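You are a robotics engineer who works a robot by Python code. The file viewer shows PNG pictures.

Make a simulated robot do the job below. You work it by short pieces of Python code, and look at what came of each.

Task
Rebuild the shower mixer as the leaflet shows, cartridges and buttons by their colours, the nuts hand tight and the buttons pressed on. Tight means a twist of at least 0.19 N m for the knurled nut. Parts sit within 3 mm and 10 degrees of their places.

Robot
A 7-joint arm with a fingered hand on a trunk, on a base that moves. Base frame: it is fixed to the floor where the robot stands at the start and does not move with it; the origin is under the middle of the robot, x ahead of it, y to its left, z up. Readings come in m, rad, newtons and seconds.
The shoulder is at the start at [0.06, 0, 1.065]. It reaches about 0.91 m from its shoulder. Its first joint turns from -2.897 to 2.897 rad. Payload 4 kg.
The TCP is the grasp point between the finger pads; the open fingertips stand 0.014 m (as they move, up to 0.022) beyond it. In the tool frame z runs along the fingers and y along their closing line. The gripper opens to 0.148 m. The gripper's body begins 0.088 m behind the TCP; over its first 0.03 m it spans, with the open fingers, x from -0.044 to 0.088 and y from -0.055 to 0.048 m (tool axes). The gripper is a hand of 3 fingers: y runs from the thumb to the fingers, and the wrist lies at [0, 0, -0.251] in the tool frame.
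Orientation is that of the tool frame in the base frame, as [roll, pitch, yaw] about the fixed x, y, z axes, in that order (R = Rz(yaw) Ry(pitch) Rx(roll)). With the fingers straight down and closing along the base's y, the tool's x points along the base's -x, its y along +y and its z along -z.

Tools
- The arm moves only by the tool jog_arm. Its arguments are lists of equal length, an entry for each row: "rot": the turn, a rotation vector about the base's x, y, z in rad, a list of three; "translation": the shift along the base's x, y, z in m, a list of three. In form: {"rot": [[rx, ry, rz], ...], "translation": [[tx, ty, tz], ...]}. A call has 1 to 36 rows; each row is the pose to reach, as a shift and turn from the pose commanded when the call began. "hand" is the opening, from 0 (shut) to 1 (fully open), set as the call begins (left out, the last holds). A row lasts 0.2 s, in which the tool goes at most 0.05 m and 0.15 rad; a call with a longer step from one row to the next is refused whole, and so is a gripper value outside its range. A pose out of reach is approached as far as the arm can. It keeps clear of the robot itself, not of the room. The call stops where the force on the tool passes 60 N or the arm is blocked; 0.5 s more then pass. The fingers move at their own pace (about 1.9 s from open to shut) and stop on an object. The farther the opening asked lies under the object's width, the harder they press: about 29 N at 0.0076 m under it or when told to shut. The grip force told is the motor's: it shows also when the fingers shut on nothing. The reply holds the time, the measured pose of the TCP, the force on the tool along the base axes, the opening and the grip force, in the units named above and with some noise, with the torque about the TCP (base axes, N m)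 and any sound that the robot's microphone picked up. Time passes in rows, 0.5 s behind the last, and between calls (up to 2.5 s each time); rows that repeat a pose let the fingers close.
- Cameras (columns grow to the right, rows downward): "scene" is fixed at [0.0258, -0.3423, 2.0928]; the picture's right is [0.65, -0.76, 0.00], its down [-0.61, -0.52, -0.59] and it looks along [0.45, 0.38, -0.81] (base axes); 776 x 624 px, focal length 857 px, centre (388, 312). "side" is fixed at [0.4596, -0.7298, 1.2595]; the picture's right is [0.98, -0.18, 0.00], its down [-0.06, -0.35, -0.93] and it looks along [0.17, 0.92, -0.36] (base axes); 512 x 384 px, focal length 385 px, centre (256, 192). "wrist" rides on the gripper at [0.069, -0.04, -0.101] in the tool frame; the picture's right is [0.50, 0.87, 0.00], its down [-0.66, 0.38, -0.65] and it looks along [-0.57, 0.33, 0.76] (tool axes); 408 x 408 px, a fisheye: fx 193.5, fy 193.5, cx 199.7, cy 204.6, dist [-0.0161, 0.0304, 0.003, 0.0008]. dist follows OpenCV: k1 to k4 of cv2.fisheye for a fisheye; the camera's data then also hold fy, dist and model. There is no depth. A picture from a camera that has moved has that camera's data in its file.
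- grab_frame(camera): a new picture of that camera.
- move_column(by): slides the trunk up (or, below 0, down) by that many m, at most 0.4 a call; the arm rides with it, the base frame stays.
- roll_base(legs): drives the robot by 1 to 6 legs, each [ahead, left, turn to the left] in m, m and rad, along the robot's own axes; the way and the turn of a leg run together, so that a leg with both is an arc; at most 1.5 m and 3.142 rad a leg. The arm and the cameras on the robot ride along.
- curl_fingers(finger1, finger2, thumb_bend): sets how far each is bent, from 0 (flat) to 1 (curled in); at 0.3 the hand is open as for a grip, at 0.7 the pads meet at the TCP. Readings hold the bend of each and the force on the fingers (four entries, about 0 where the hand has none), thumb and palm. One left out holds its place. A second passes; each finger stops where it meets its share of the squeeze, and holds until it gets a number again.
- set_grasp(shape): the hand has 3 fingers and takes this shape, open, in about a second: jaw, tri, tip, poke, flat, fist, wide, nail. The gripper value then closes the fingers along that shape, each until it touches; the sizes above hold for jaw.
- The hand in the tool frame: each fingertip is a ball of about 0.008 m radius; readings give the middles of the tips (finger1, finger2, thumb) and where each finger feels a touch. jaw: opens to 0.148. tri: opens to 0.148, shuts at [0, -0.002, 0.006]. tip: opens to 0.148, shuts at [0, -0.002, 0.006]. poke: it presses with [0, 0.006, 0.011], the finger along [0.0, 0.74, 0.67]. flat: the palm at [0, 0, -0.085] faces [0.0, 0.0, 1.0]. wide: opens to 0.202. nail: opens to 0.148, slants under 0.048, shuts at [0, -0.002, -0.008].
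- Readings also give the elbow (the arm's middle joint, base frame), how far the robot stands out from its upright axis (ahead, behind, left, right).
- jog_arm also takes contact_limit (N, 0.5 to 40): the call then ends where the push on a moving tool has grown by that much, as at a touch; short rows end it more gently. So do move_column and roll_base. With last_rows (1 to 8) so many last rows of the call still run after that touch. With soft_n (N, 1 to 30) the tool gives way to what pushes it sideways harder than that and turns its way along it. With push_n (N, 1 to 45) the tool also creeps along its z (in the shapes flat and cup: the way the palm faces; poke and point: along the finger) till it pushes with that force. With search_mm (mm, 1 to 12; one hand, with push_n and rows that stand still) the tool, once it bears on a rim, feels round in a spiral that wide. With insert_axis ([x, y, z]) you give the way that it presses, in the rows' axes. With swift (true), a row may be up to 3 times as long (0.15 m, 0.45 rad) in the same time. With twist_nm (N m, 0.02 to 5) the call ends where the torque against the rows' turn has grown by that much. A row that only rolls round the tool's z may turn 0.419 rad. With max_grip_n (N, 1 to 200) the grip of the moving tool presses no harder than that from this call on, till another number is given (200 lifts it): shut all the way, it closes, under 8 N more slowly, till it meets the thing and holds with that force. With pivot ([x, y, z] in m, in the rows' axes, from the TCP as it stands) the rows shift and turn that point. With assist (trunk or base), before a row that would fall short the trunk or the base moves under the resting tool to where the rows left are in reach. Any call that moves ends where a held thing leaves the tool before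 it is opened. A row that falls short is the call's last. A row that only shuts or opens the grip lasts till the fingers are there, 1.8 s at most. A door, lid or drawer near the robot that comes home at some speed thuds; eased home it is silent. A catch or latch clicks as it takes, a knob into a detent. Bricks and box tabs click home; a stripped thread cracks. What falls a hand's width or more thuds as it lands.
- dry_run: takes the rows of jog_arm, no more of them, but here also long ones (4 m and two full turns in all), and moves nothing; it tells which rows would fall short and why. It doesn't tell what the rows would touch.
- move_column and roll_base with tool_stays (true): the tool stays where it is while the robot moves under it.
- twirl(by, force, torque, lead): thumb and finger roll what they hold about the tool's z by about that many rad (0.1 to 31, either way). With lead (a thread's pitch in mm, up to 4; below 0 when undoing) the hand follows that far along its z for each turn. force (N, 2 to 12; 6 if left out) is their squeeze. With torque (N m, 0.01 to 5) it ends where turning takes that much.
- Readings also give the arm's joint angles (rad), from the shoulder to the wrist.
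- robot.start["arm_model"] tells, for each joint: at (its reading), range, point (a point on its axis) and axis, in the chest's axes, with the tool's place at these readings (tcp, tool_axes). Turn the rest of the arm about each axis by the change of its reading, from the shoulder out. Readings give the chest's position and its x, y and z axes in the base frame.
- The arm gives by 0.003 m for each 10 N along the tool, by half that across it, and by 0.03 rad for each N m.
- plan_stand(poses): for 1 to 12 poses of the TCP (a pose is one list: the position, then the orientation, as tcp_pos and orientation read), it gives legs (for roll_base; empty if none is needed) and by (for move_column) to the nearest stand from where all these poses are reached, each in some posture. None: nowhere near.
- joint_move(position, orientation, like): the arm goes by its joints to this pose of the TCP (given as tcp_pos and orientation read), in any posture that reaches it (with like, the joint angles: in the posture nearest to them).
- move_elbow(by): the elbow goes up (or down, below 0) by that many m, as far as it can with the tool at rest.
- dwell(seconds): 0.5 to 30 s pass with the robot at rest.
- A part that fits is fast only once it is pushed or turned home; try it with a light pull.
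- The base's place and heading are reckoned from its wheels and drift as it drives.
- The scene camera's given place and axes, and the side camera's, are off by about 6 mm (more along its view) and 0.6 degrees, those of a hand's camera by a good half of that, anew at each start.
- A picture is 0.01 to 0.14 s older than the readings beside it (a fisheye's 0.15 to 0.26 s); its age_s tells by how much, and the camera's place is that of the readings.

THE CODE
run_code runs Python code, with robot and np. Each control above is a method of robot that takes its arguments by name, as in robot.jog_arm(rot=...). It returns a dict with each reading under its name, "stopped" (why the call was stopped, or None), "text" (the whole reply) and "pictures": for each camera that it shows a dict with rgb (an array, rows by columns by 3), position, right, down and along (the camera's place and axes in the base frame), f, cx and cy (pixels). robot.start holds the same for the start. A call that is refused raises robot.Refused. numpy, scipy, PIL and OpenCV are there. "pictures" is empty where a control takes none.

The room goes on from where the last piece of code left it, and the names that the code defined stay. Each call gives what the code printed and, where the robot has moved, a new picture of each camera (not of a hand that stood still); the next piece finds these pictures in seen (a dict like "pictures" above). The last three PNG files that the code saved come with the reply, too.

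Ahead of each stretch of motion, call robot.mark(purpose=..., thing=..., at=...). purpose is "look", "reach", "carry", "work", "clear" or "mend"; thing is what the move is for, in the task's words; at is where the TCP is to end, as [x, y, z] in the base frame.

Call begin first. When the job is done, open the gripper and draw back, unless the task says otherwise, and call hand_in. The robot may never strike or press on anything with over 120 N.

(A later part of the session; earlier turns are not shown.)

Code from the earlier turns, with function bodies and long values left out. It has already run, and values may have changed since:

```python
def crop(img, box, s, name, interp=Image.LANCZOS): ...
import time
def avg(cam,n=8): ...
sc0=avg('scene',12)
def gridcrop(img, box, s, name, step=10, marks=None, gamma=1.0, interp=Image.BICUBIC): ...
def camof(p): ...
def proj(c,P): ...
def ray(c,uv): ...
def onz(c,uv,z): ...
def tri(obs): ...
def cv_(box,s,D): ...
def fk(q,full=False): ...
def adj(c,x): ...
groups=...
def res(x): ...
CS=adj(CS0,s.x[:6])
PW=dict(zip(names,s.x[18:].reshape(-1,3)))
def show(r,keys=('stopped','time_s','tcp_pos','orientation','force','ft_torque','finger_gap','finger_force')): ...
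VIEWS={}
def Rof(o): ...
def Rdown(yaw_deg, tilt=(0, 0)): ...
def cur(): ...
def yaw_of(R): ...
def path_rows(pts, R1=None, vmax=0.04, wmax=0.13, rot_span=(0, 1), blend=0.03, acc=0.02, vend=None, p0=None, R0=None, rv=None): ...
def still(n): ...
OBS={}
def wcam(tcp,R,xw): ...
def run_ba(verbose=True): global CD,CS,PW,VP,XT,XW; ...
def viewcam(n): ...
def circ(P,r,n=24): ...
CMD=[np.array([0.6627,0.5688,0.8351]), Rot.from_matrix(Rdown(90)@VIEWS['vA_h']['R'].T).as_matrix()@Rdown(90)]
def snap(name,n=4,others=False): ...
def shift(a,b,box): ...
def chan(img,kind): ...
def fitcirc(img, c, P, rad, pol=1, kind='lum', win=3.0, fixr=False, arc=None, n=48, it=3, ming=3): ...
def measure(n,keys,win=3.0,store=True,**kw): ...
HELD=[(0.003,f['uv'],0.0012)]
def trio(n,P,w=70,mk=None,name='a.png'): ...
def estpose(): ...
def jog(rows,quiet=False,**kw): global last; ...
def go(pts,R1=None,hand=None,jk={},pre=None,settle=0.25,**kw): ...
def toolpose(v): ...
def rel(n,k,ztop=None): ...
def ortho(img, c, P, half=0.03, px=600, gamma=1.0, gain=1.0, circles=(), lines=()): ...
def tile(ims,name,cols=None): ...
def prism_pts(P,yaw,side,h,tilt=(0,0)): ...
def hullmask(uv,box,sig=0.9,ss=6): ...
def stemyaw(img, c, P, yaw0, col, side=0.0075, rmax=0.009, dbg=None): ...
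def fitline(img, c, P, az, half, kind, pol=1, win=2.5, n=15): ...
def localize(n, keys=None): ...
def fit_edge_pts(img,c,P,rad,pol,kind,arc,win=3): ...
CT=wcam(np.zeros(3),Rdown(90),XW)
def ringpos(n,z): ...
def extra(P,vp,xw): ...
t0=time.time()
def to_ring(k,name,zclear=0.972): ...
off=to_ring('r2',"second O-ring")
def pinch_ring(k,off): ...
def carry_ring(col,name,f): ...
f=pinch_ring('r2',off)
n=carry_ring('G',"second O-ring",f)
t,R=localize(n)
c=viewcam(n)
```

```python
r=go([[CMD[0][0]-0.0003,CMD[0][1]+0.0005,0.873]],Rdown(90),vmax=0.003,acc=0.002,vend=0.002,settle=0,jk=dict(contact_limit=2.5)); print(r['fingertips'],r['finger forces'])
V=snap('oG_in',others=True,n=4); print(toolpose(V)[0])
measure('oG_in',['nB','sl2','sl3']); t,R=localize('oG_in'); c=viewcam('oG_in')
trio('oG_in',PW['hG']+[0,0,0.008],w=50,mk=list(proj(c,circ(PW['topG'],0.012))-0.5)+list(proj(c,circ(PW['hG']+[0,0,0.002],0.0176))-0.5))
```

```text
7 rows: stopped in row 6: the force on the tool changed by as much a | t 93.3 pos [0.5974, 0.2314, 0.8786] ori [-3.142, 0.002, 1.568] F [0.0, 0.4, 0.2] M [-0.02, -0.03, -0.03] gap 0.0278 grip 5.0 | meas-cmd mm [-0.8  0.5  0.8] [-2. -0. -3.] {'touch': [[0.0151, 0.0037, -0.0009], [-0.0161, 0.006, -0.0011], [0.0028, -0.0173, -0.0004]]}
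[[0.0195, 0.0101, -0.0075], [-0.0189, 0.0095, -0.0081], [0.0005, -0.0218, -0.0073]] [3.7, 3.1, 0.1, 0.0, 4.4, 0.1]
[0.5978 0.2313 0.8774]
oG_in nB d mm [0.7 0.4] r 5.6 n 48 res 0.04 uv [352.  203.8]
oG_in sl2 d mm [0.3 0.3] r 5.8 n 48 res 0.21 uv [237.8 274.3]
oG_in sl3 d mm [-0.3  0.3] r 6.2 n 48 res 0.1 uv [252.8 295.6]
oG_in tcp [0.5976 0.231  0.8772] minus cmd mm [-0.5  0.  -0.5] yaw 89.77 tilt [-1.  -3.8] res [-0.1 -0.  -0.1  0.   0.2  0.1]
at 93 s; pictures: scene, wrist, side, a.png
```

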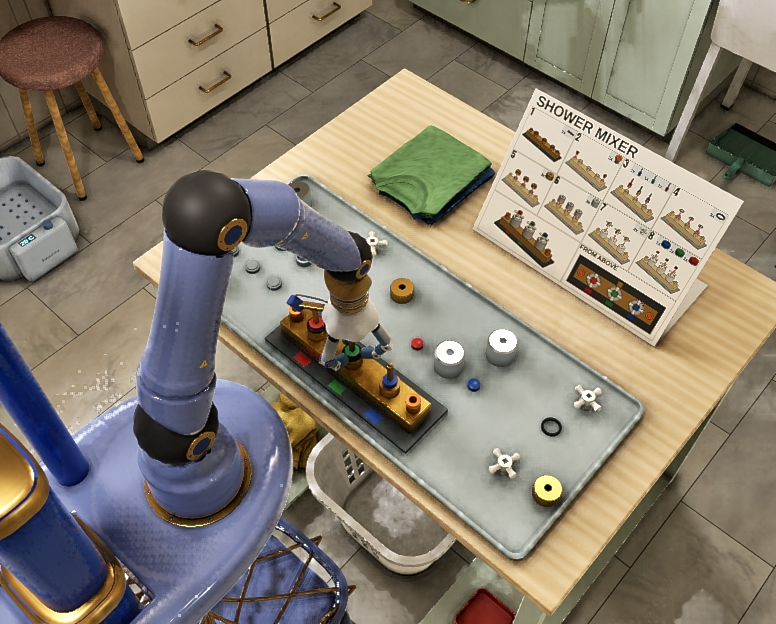

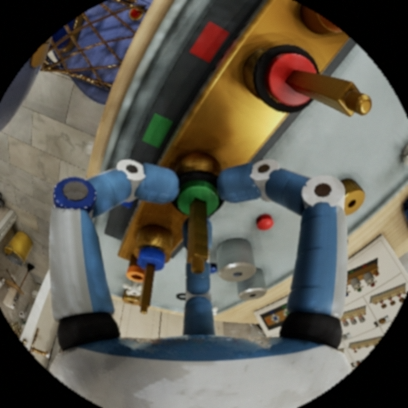

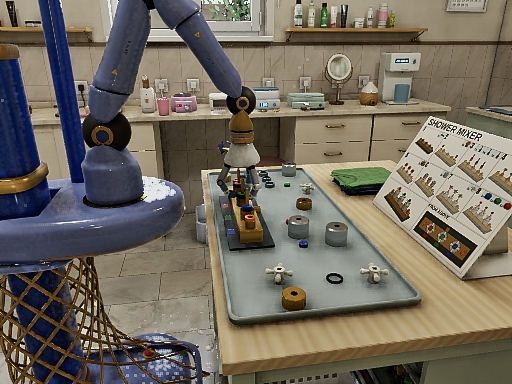

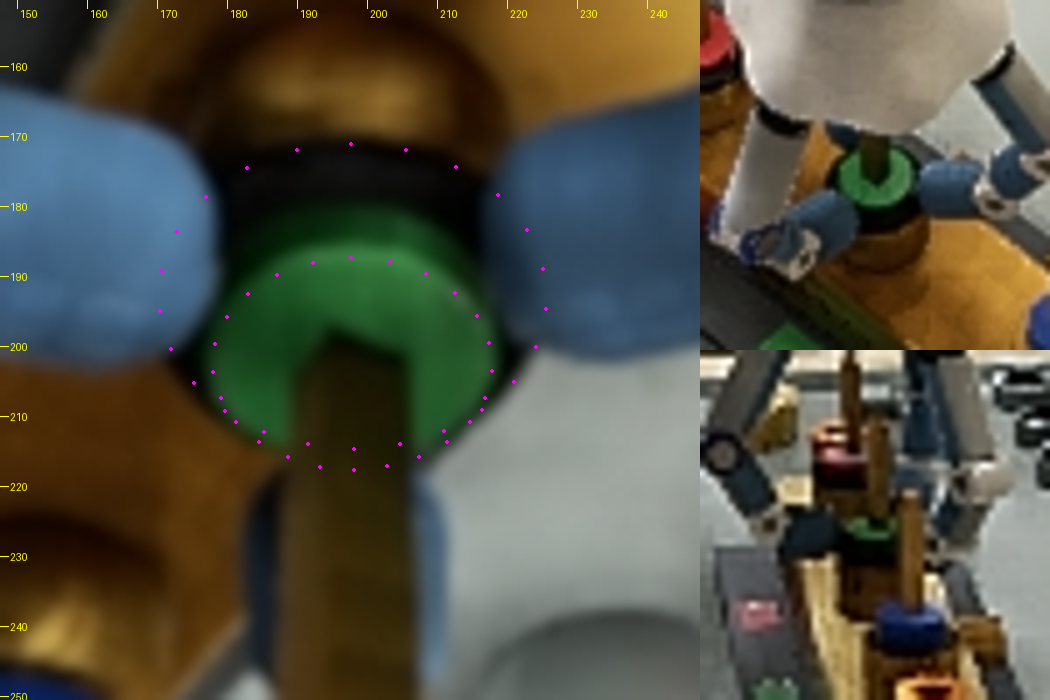

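```python
off=to_ring('r3',"third O-ring",zclear=0.978)
```

```text
18 rows: ok | t 98.0 pos [0.7402, -0.0915, 0.8139] ori [-3.142, 0.002, 1.568] F [0.0, -0.5, -0.2] M [0.0, 0.0, 0.05] gap 0.0475 grip 0.1 | meas-cmd mm [-0.7 -1.4 -0.1] [-2. -0. -3.] {}
[[0.0272, 0.0145, -0.008], [-0.0272, 0.015, -0.0079], [-0.0003, -0.0317, -0.0077]]
r3_d r3 d mm [0.1 1.3] r 17.5 n 42 res 0.23 uv [200.9 188.1]
r3_d tcp [ 0.7401 -0.0921  0.813 ] minus cmd mm [-0.8 -2.  -1. ] yaw 89.73 tilt [-0.3 -2.3] res [-0.1  0.1]
ring - tcp [0.5129 1.7752]
at 98 s; pictures: scene, wrist, side, a.png
```

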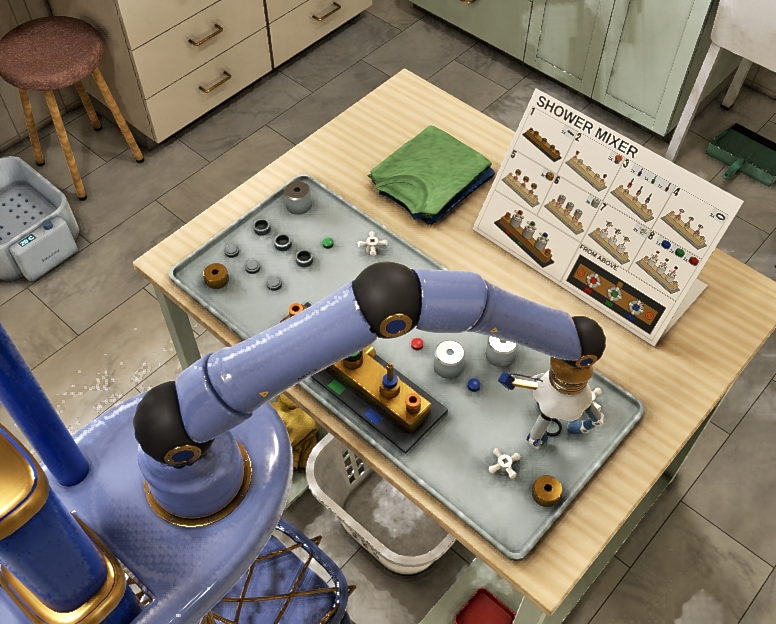

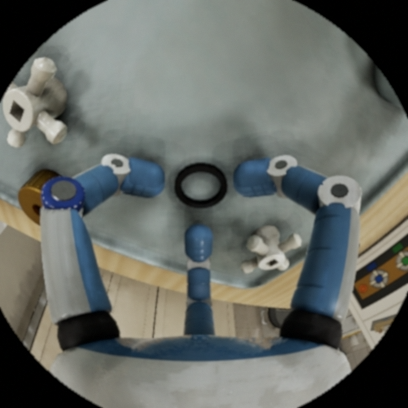

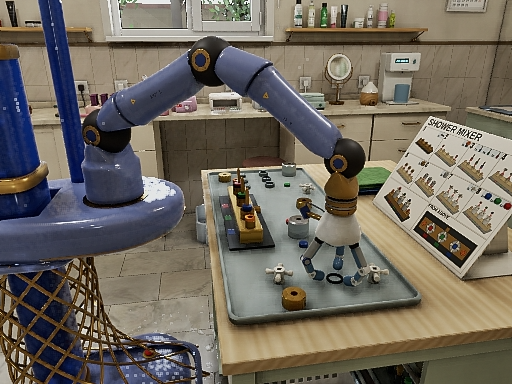

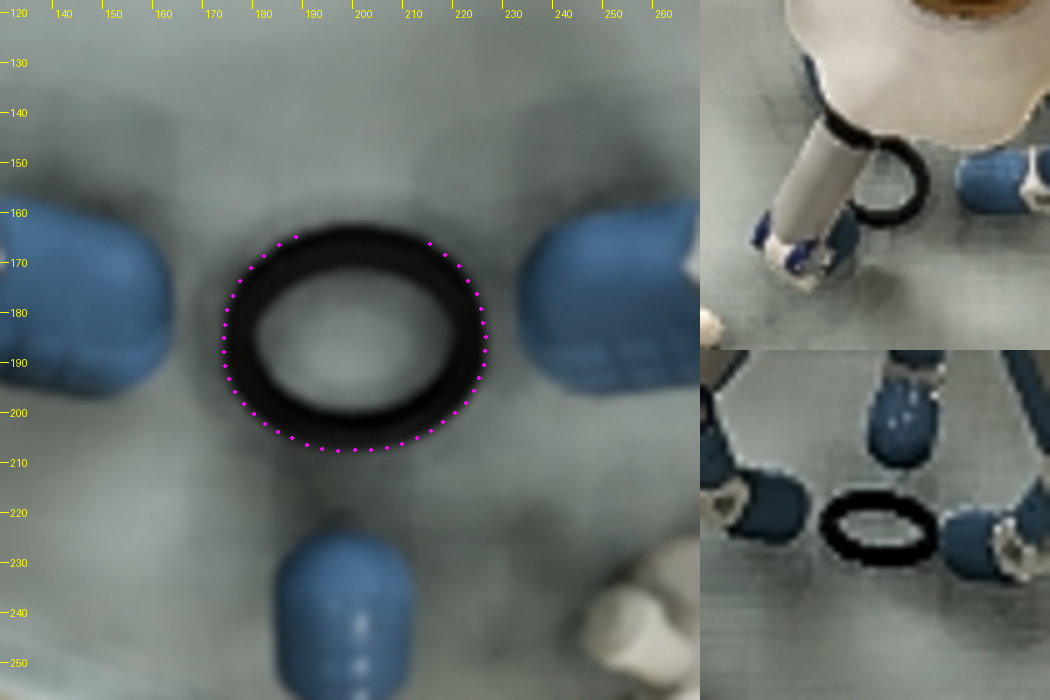

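```python
f=pinch_ring('r3',off-[0.0003,0.0003])
n=carry_ring('B',"third O-ring",f)
measure(n,['nC','r2'][:1]+['vR']); t,R=localize(n); c=viewcam(n)
print('boss - tcp',(PW['hB']-t)[:2]*1000)
trio(n,PW['hB']+[0,0,0.014],w=50,mk=list(proj(c,circ(PW['topB'],0.012))-0.5))
```

```text
4 rows: stopped in row 4: the force on the tool changed by as much a | t 99.6 pos [0.7413, -0.0905, 0.8061] ori [-3.142, 0.002, 1.568] F [0.4, 0.5, 1.4] M [-0.01, 0.01, -0.03] gap 0.0476 grip 0.0 | meas-cmd mm [-0.2 -1.6  0.6] [-2. -0. -3.] {'touch': [[0.0229, 0.013, -0.0004], None, [-0.0001, -0.0307, -0.0006]]}
[[0.0272, 0.0145, -0.008], [-0.0272, 0.015, -0.0079], [-0.0003, -0.0317, -0.0077]]
5 rows: ok | t 101.3 pos [0.7415, -0.0905, 0.8056] ori [-3.142, 0.002, 1.568] F [1.7, 0.1, 5.1] M [-0.04, 0.01, 0.0] gap 0.0299 grip 4.6 | meas-cmd mm [ 0.  -1.6  2. ] [-2. -0. -3.] {'mean force': [0.36, 0.36, 2.67], 'touch': [[0.0144, 0.0097, -0.004], [-0.0139, 0.0072, -0.006], [-0.0018, -0.0171, -0.0051]]}
[[0.0184, 0.0105, -0.0084], [-0.0194, 0.0115, -0.0091], [-0.0001, -0.0225, -0.0093]] [5.0, 4.7, 0.0, 0.1, 3.5, 0.0]
r3_g z 0.006 outer (array([-0.6, -0.1,  6. ]), np.float64(18.2)) inner (array([-1. ,  0.3,  6. ]), np.float64(11.73))
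21 rows: ok | t 106.0 pos [0.5977, 0.1457, 0.8879] ori [-3.142, 0.002, 1.568] F [0.6, 0.8, 0.8] M [-0.01, 0.01, 0.01] gap 0.0287 grip 3.6 | meas-cmd mm [ 0.4 -0.4 -1.1] [-2. -0. -3.] {'touch': [[0.0128, 0.0091, -0.0027], [-0.0138, 0.0083, -0.0007], [-0.002, -0.0173, -0.0027]]}
[[0.0182, 0.0101, -0.0086], [-0.0192, 0.0099, -0.0081], [0.0, -0.0236, -0.008]] [3.1, 3.9, 0.1, 0.0, 3.5, 0.0]
[0.5979 0.1463 0.8876]
oB_d z 0.004 outer (array([-0.7, -0.5,  4. ]), np.float64(17.8)) inner (array([-1.8,  2.1,  4. ]), np.float64(12.81))
oB_d nC d mm [-0.1  2.4] r 6.2 n 48 res 0.11 uv [141.5 286.6]
oB_d vR d mm [-0.1  2. ] r 6.5 n 48 res 0.09 uv [165.7 227.3]
oB_d tcp [0.5977 0.1453 0.8883] minus cmd mm [ 0.4 -0.7 -0.7] yaw 89.79 tilt [-0.1 -3.2] res [ 0.  -0.1 -0.1  0.1]
boss - tcp [-1.6442  0.2455]
at 106 s; pictures: scene, wrist, side, a.png
```

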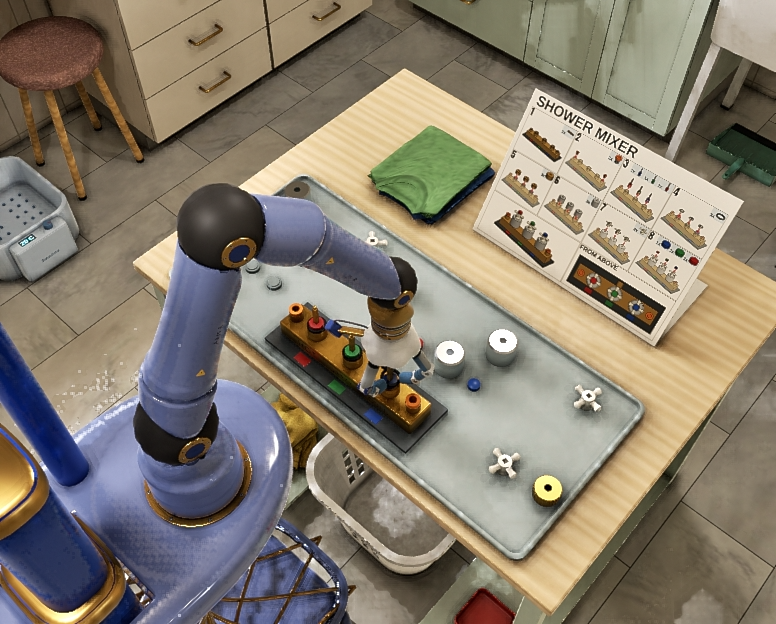

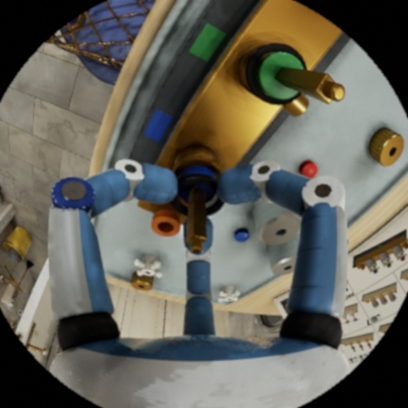

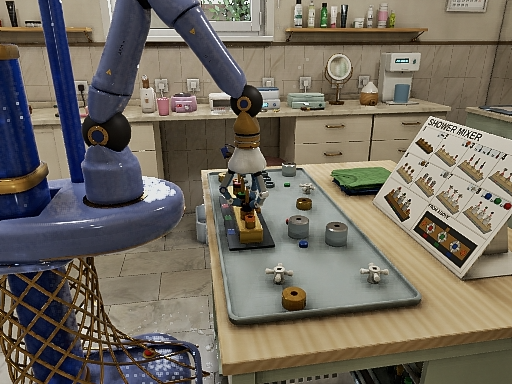

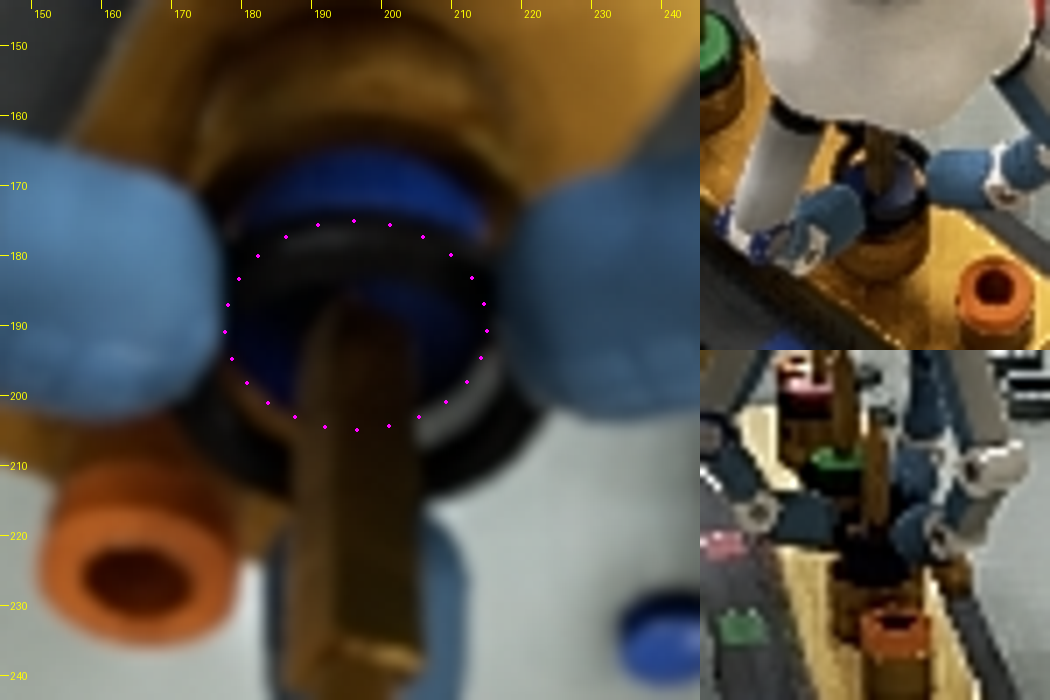

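```python
r=go([[CMD[0][0]-0.0007,CMD[0][1]+0.0003,0.886],[CMD[0][0]-0.0007,CMD[0][1]+0.0003,0.873]],Rdown(90),vmax=0.003,acc=0.002,vend=0.002,blend=0.002,settle=0,jk=dict(contact_limit=2.5)); print(r['fingertips'],r['finger forces'])
V=snap('oB_in',others=True,n=4); print(toolpose(V)[0])
measure('oB_in',['nC','vR','nB']); t,R=localize('oB_in'); c=viewcam('oB_in')
trio('oB_in',PW['hB']+[0,0,0.008],w=50,mk=list(proj(c,circ(PW['topB'],0.012))-0.5)+list(proj(c,circ(PW['hB']+[0,0,0.002],0.0176))-0.5))
```

```text
7 rows: stopped in row 7: the force on the tool changed by as much a | t 107.9 pos [0.5965, 0.1462, 0.8784] ori [-3.142, 0.002, 1.568] F [0.7, -1.1, 1.2] M [0.03, -0.01, -0.01] gap 0.0291 grip 4.7 | meas-cmd mm [-0.1 -0.2  0.8] [-2. -0. -3.] {'touch': [[0.0131, 0.0085, -0.0021], [-0.0138, 0.008, -0.0016], [-0.0021, -0.0185, -0.0033]]}
[[0.0188, 0.0107, -0.0086], [-0.0188, 0.0104, -0.0088], [0.0, -0.0236, -0.008]] [2.2, 3.4, 0.0, 0.0, 3.1, 0.0]
[0.5966 0.1465 0.8765]
oB_in nC d mm [-0.1  1.1] r 6.1 n 48 res 0.1 uv [140.9 292. ]
oB_in vR d mm [-0.1  0.9] r 6.5 n 48 res 0.1 uv [164.8 239. ]
oB_in nB d mm [0.7 1.8] r 5.7 n 48 res 0.11 uv [399.7 157. ]
oB_in tcp [0.5968 0.1453 0.8762] minus cmd mm [ 0.3 -1.1 -1.4] yaw 89.79 tilt [-1.9 -3.1] res [ 0.   0.   0.   0.  -0.2  0. ]
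at 108 s; pictures: scene, wrist, side, a.png
```

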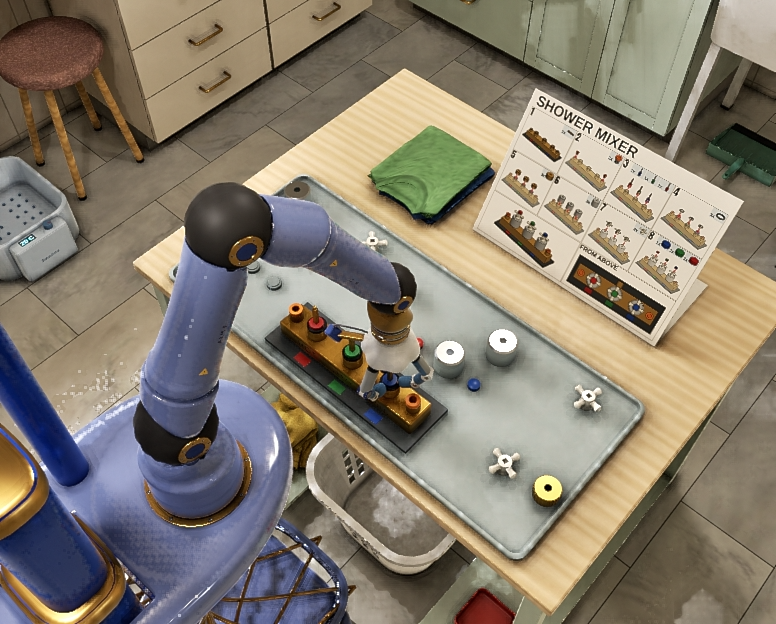

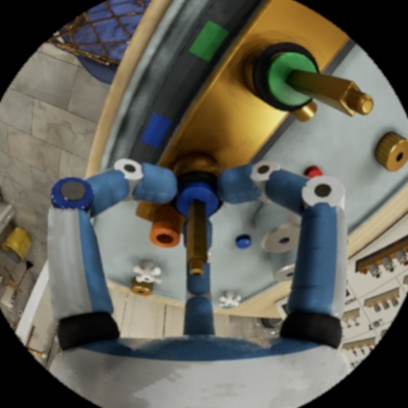

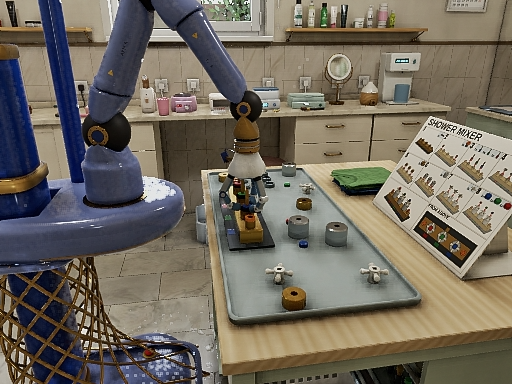

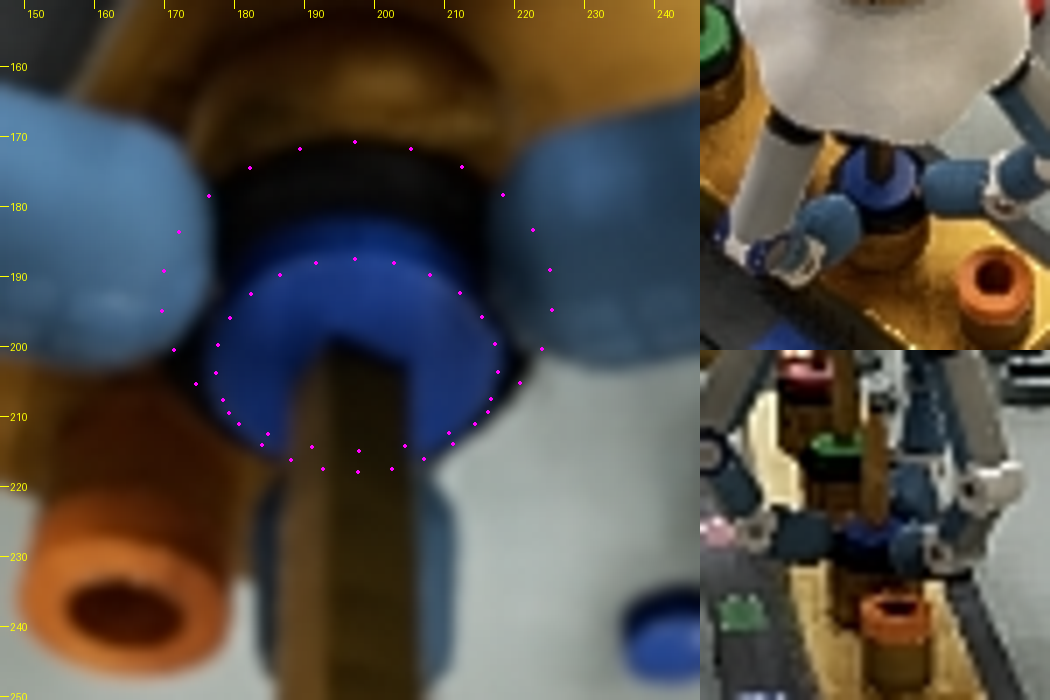

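```python
robot.mark(purpose="reach",thing="first knurled nut",at=[0.6354,-0.153,0.83])
P=PW['nC'][:2]+[0.0006,0.001]
r=go([[*CMD[0][:2],0.975],[*P,0.925],[*P,0.885]],Rdown(120),hand=0.31,pre=[[0,0,0.0],[0,0,0.001]],blend=0.035,vmax=0.045,acc=0.014,vend=0.014,rot_span=(0.25,0.9))
r=robot.set_grasp(shape='tip'); last=r; print(r['fingertips'],r['joint angles'])
V=snap('nC_h',others=True,n=4)
mk=measure('nC_h',['nC']); t,R=localize('nC_h')
off=(onz(viewcam('nC_h'),OBS['nC_h']['nC'],PW['nC'][2])-t)[:2]; print(off*1000)
c=viewcam('nC_h')
gridcrop(V['w']['rgb'],(60,0,380,260),3.6,'a.png',step=20,marks=mk+[proj(c,PW[k])[0]-0.5 for k in PW])
```

```text
15 rows: ok | t 112.1 pos [0.6357, -0.1535, 0.8844] ori [3.141, 0.0, 2.093] F [-0.8, -1.8, 0.3] M [-0.02, -0.01, 0.01] gap 0.047 grip 0.1 | meas-cmd mm [-0.3 -1.5 -0.6] [ 0. -1. -1.] {}
[[0.0693, 0.0404, 0.0064], [-0.0703, 0.0406, 0.0069], [0.0007, -0.0808, 0.0063]] [0.756, 0.74, -0.108, 1.438, 0.089, 0.967, -1.408]
nC_h nC d mm [0.  0.2] r 6.3 n 48 res 0.08 uv [199.4 155.3]
nC_h tcp [ 0.6359 -0.1538  0.8836] minus cmd mm [-0.2 -1.8 -1.4] yaw 119.89 tilt [-0.1  0. ] res [-0.  0.]
[-0.4177  0.7855]
at 113 s; pictures: scene, wrist, side, a.png
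```

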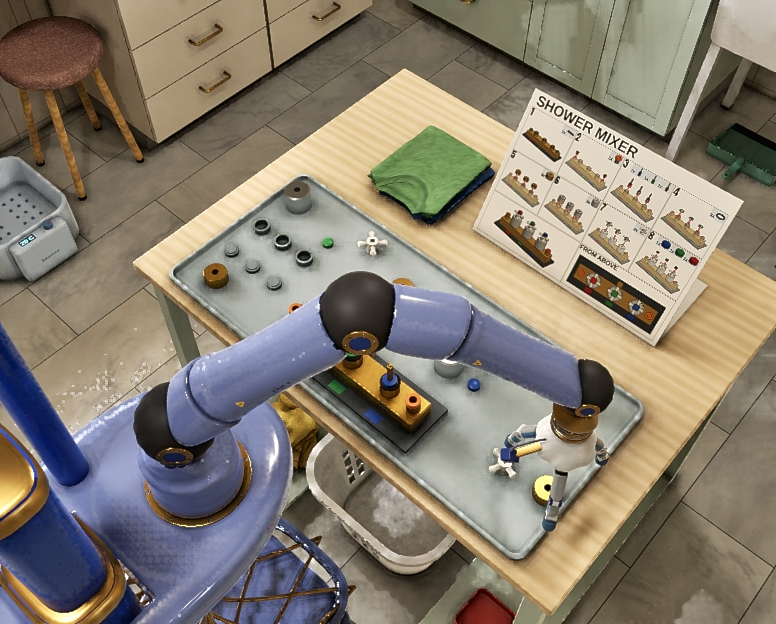

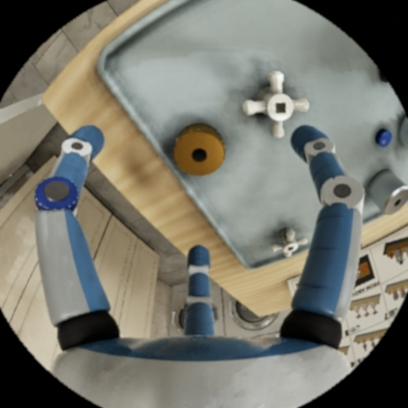

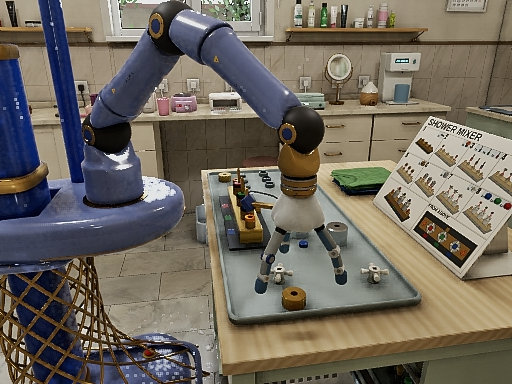

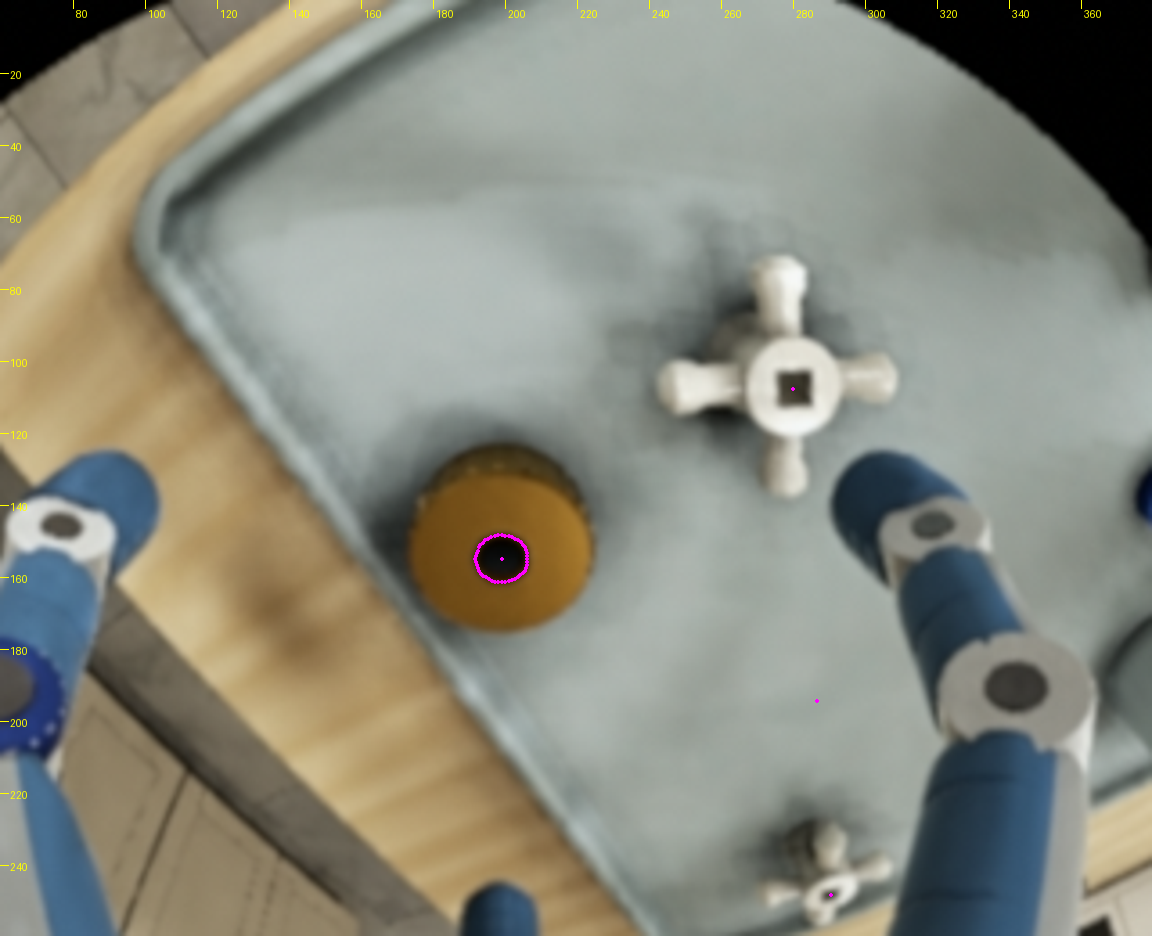

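```python
r=go([[*(CMD[0][:2]+off),0.8308]],Rdown(120),hand=0.378,vmax=0.011,acc=0.003,vend=0.005); print(r['fingertips'])
V=snap('nC_d',others=True,n=4)
mk=measure('nC_d',['nC']); t,R=localize('nC_d')
def heldhole(n,z,rad=0.0062,kind='r'):
    f=fitcirc(VIEWS[n]['w']['f32'],CT,[0,0,z],rad,1,kind,win=4); print(n,'hole in hand (yaw-90 axes) mm',np.round(f['P']*1000,2),'r',round(f['r']*1000,2),'uv',np.round(f['uv'],2)); return f
heldhole('nC_d',0.0)
trio('nC_d',PW['nC'],mk=mk)
```

```text
8 rows: ok | t 115.0 pos [0.6346, -0.1524, 0.8291] ori [3.141, 0.0, 2.093] F [-0.5, -0.2, 0.3] M [-0.01, 0.0, 0.01] gap 0.0607 grip 3.5 | meas-cmd mm [-1.  -1.2 -1.7] [ 0. -1. -1.] {}
[[0.0292, 0.0169, 0.005], [-0.029, 0.0176, 0.0055], [-0.0002, -0.0411, 0.0048]]
nC_d nC d mm [-0.4  1. ] r 6.4 n 48 res 0.09 uv [199.  195.5]
nC_d tcp [ 0.6353 -0.1529  0.8287] minus cmd mm [-0.4 -1.7 -2.1] yaw 119.89 tilt [-1.  -1.2] res [-0.   0.1]
nC_d hole in hand (yaw-90 axes) mm [ 0.88 -1.27  0.  ] r 6.57 uv [198.94 195.51]
at 115 s; pictures: scene, wrist, side, a.png
```

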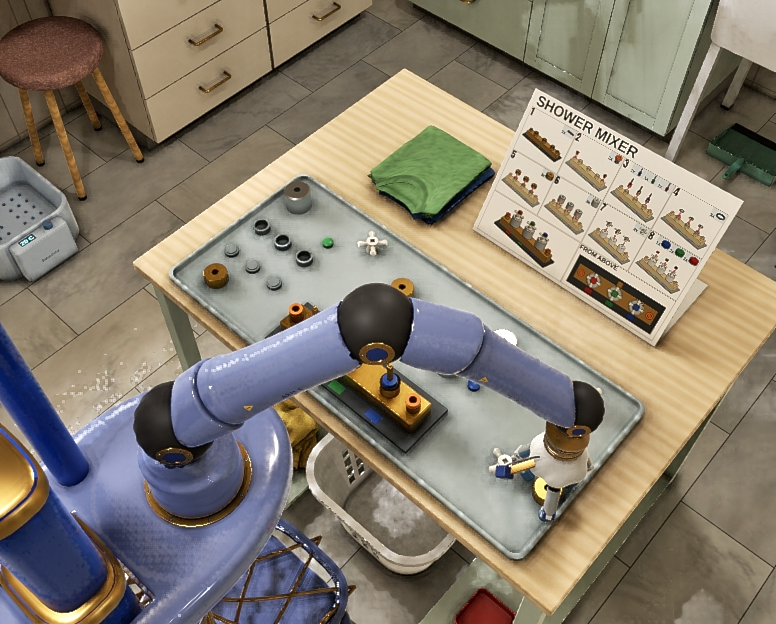

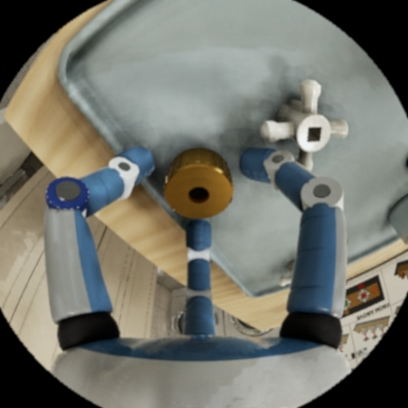

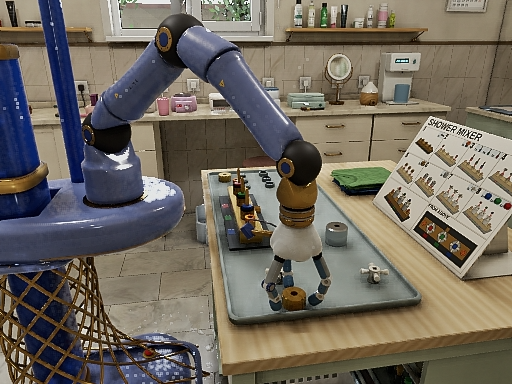

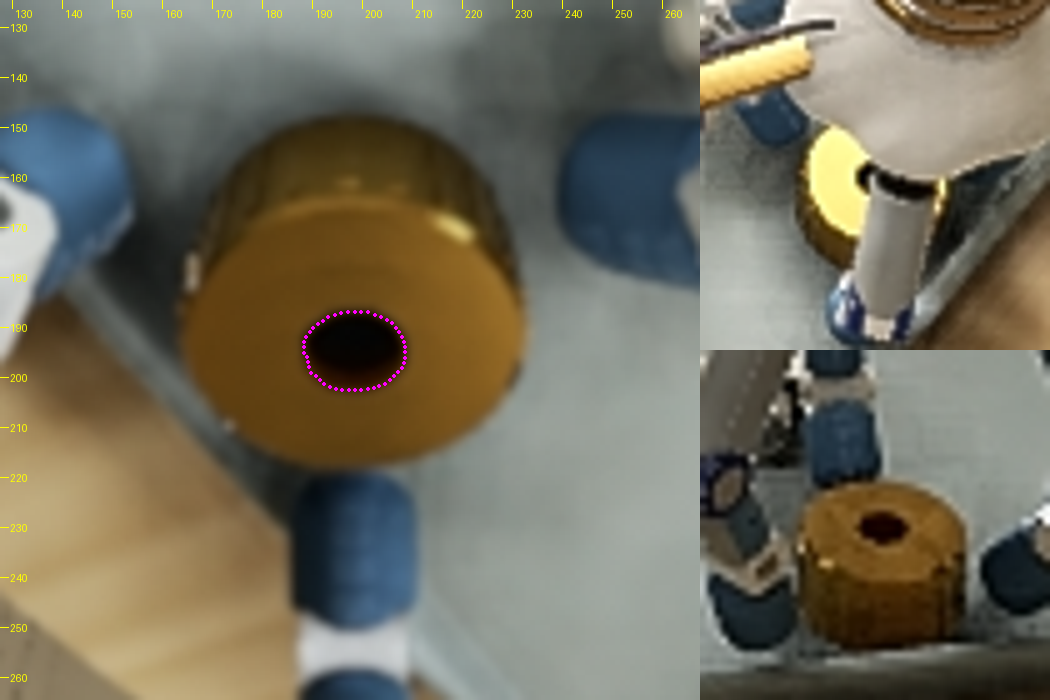

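```python
r=jog(still(2),hand=0.0,max_grip_n=12); print(r['fingertips'],r['finger forces'])
assert 0.038<r['finger_gap']<0.046 and all(t is not None for t in r['touch'])
V=snap('nC_g',n=4); heldhole('nC_g',0.0015)
robot.mark(purpose="carry",thing="first knurled nut",at=[0.596,0.1456,0.895])
P=PW['hB'][:2]+[0.0003,0.0006]
rows=path_rows([[*CMD[0][:2],0.975],[*P,0.985],[*P,0.962]],Rdown(226),p0=CMD[0].copy(),R0=CMD[1].copy(),blend=0.04,vmax=0.04,acc=0.012,vend=0.008,rot_span=(0.08,0.95),wmax=0.145)
print(len(rows['rot']),robot.dry_run(**rows)['text'])
r=go([[*CMD[0][:2],0.975],[*P,0.985],[*P,0.962]],Rdown(226),blend=0.04,vmax=0.04,acc=0.012,vend=0.008,rot_span=(0.08,0.95),wmax=0.145); print(r['fingertips'],r['finger forces'],r['joint angles'],r["joints allow a turn about the tool's z of"])
V=snap('nB_hov',others=True,n=6); heldhole('nB_hov',0.0015)
c=viewcam('nB_hov')
gridcrop(V['w']['rgb'],(40,60,360,320),3.8,'a.png',step=20,marks=[proj(c,PW[k])[0]-0.5 for k in PW])
```

```text
2 rows: ok | t 116.6 pos [0.6347, -0.1523, 0.829] ori [3.141, 0.001, 2.093] F [0.0, -0.3, -0.5] M [-0.01, -0.02, 0.01] gap 0.0397 grip 7.9 | meas-cmd mm [-0.9 -1.1 -1.8] [-1. -1. -1.] {'mean force': [-0.03, 0.09, 0.17], 'touch': [[0.0185, 0.0107, 0.0061], [-0.0191, 0.0118, 0.0062], [-0.0003, -0.0227, 0.0061]]}
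[[0.0228, 0.013, 0.006], [-0.0243, 0.0128, 0.0064], [-0.0003, -0.0273, 0.0052]] [8.6, 7.9, 0.0, 0.0, 7.0, 0.1]
nC_g hole in hand (yaw-90 axes) mm [-0.25 -0.46  1.5 ] r 6.42 uv [198.04 195.42]
18 every row is in reach
fingertips at the last pose, as now bent (base frame): [[0.571, 0.138, 0.956], [0.603, 0.172, 0.956], [0.616, 0.126, 0.956]]
19 rows: ok | t 120.8 pos [0.5968, 0.1459, 0.9616] ori [-3.138, 0.001, -2.341] F [0.2, 0.2, -1.5] M [0.0, 0.0, 0.01] gap 0.0404 grip 12.1 | meas-cmd mm [ 0.5 -0.3 -0.4] [-2. -3. -2.] {'touch': [[0.0191, 0.0115, 0.0059], [-0.0194, 0.0103, 0.0055], [0.0001, -0.0217, 0.0047]]}
[[0.0228, 0.013, 0.006], [-0.0229, 0.0139, 0.0068], [-0.0005, -0.0264, 0.0053]] [11.3, 11.1, 0.1, 0.0, 10.0, 0.0] [0.648, 0.11, 0.377, 2.178, -0.056, 0.859, -2.609] [5.585, -0.349]
nB_hov hole in hand (yaw-90 axes) mm [ 0.01 -0.11  1.5 ] r 6.59 uv [198.68 195.21]
at 121 s; pictures: scene, wrist, side, a.png
```

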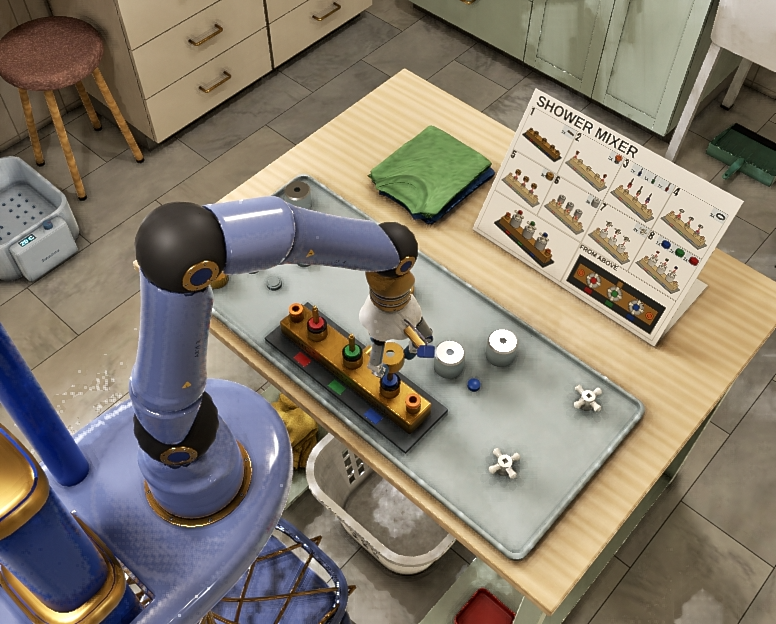

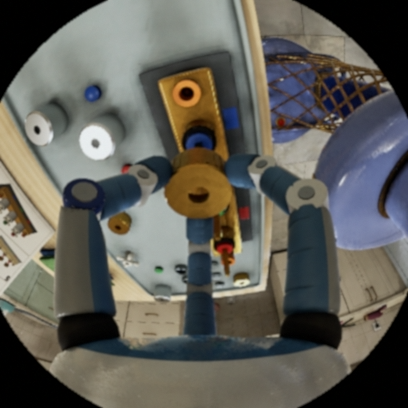

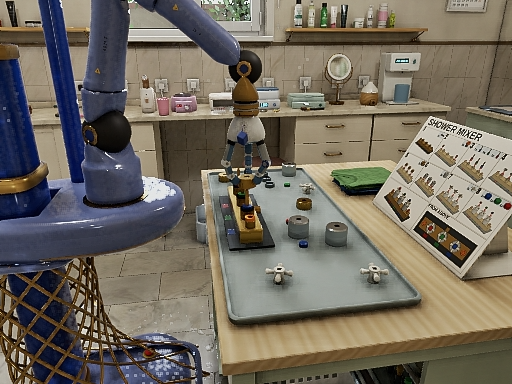

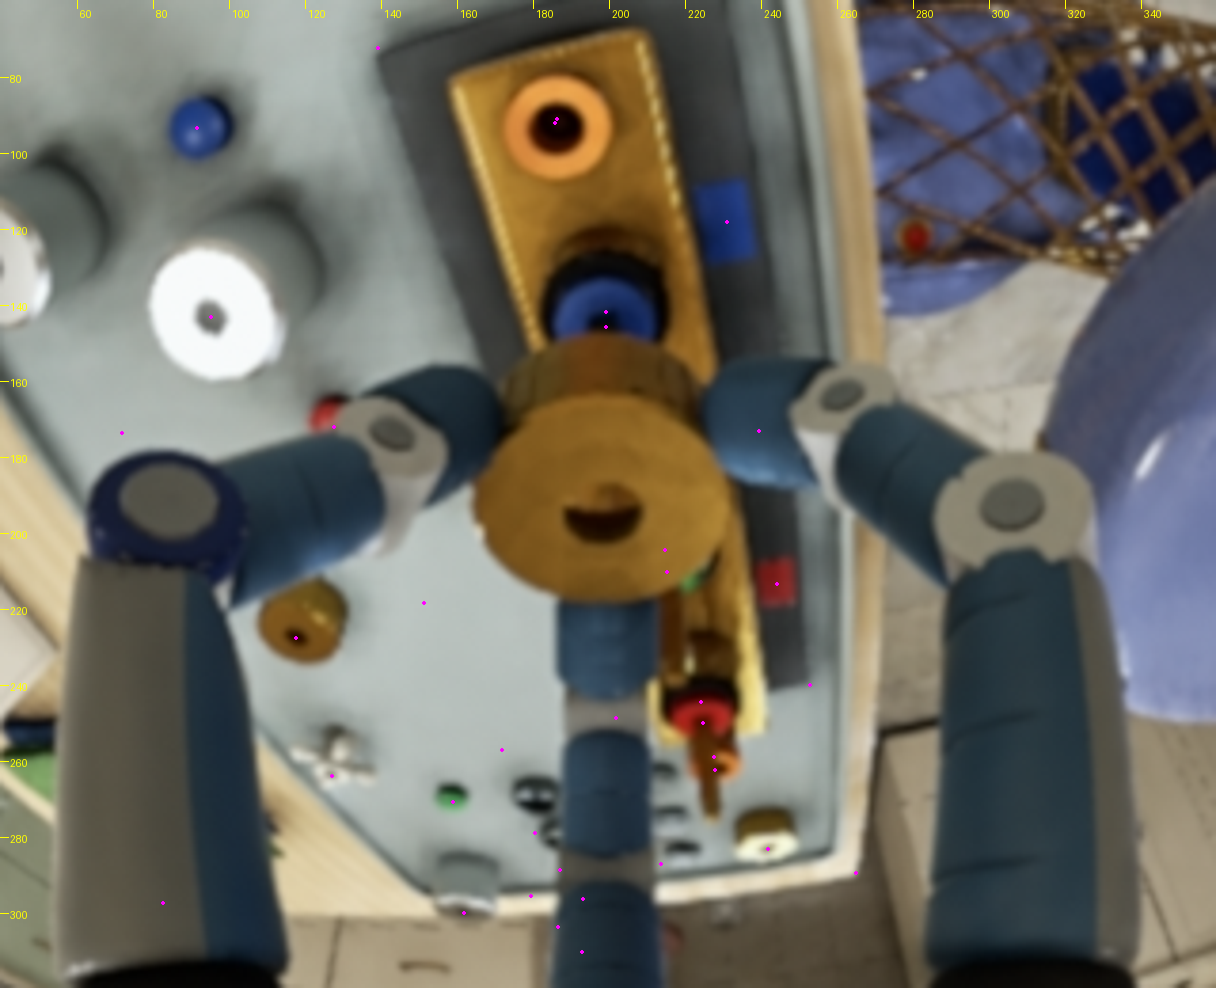

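```python
measure('nB_hov',['vR','nB','sl2']); t,R=localize('nB_hov')
g=fitcirc(VIEWS['nB_hov']['w']['f32'],viewcam('nB_hov'),PW['hB']+[0,0,0.002],0.0176,1,'r',arc=(170,340)); print('ring',g['P']-PW['hB'],g['r'])
off=(PW['hB']-t)[:2]; print(off*1000)
assert np.linalg.norm(off)<0.0025
P=CMD[0][:2]+0.7*off
r=go([[*P,0.945],[*P,0.888]],Rdown(226),vmax=0.005,acc=0.005,vend=0.003,blend=0.008,settle=0,jk=dict(contact_limit=3.5)); print(r['fingertips'],r['finger forces'])
V=snap('nB_on',others=True,n=4); heldhole('nB_on',0.0015)
measure('nB_on',['vR','nB','sl2']); t,R=localize('nB_on')
trio('nB_on',t,w=60)
```

```text
nB_hov vR d mm [0.2 1.7] r 6.4 n 48 res 0.09 uv [186.5  94. ]
nB_hov nB d mm [-0.2 -0.1] r 5.4 n 48 res 0.08 uv [118.  227.7]
nB_hov sl2 d mm [0.  0.2] r 5.8 n 48 res 0.09 uv [ 95.5 143.6]
nB_hov tcp [0.5964 0.1455 0.9604] minus cmd mm [ 0.  -0.7 -1.6] yaw -134.02 tilt [ 2.7 -2.8] res [-0.1 -0.9  0.   0.2  0.2  0.3]
ring [-0.0004 -0.0021  0.002 ] 0.016871012778612793
[-0.3499  0.0766]
16 rows: stopped in row 16: the force on the tool changed by as much  | t 124.5 pos [0.5945, 0.145, 0.8948] ori [-3.138, 0.001, -2.341] F [-1.3, 0.3, 0.3] M [0.02, 0.03, 0.02] gap 0.0407 grip 11.2 | meas-cmd mm [-1.6 -1.2  0.8] [-2. -3. -2.] {'touch': [[0.0181, 0.0111, 0.0056], [-0.0191, 0.0117, 0.0053], [0.0008, -0.0213, 0.0046]]}
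[[0.0227, 0.0124, 0.0054], [-0.0237, 0.0137, 0.0064], [-0.0005, -0.0264, 0.0053]] [12.3, 11.5, 0.0, 0.0, 10.1, 0.1]
nB_on hole in hand (yaw-90 axes) mm [-0.2  -0.81  1.5 ] r 6.55 uv [197.85 195.82]
nB_on vR d mm [0.1 1.1] r 6.8 n 48 res 0.09 uv [178.  111.2]
nB_on nB d mm [ 1.9 -1.4] r 7.4 n 24 res 0.02 uv [106.3 257.1]
nB_on sl2 d mm [ 0.6 -0.5] r 5.8 n 48 res 0.09 uv [ 67.1 172.8]
nB_on tcp [0.595  0.1445 0.8931] minus cmd mm [-1.1 -1.7 -1. ] yaw -133.67 tilt [ 2.7 -2.4] res [-0.1 -0.3  0.2  0.2  0.2  0.2]
at 125 s; pictures: scene, wrist, side, a.png
```

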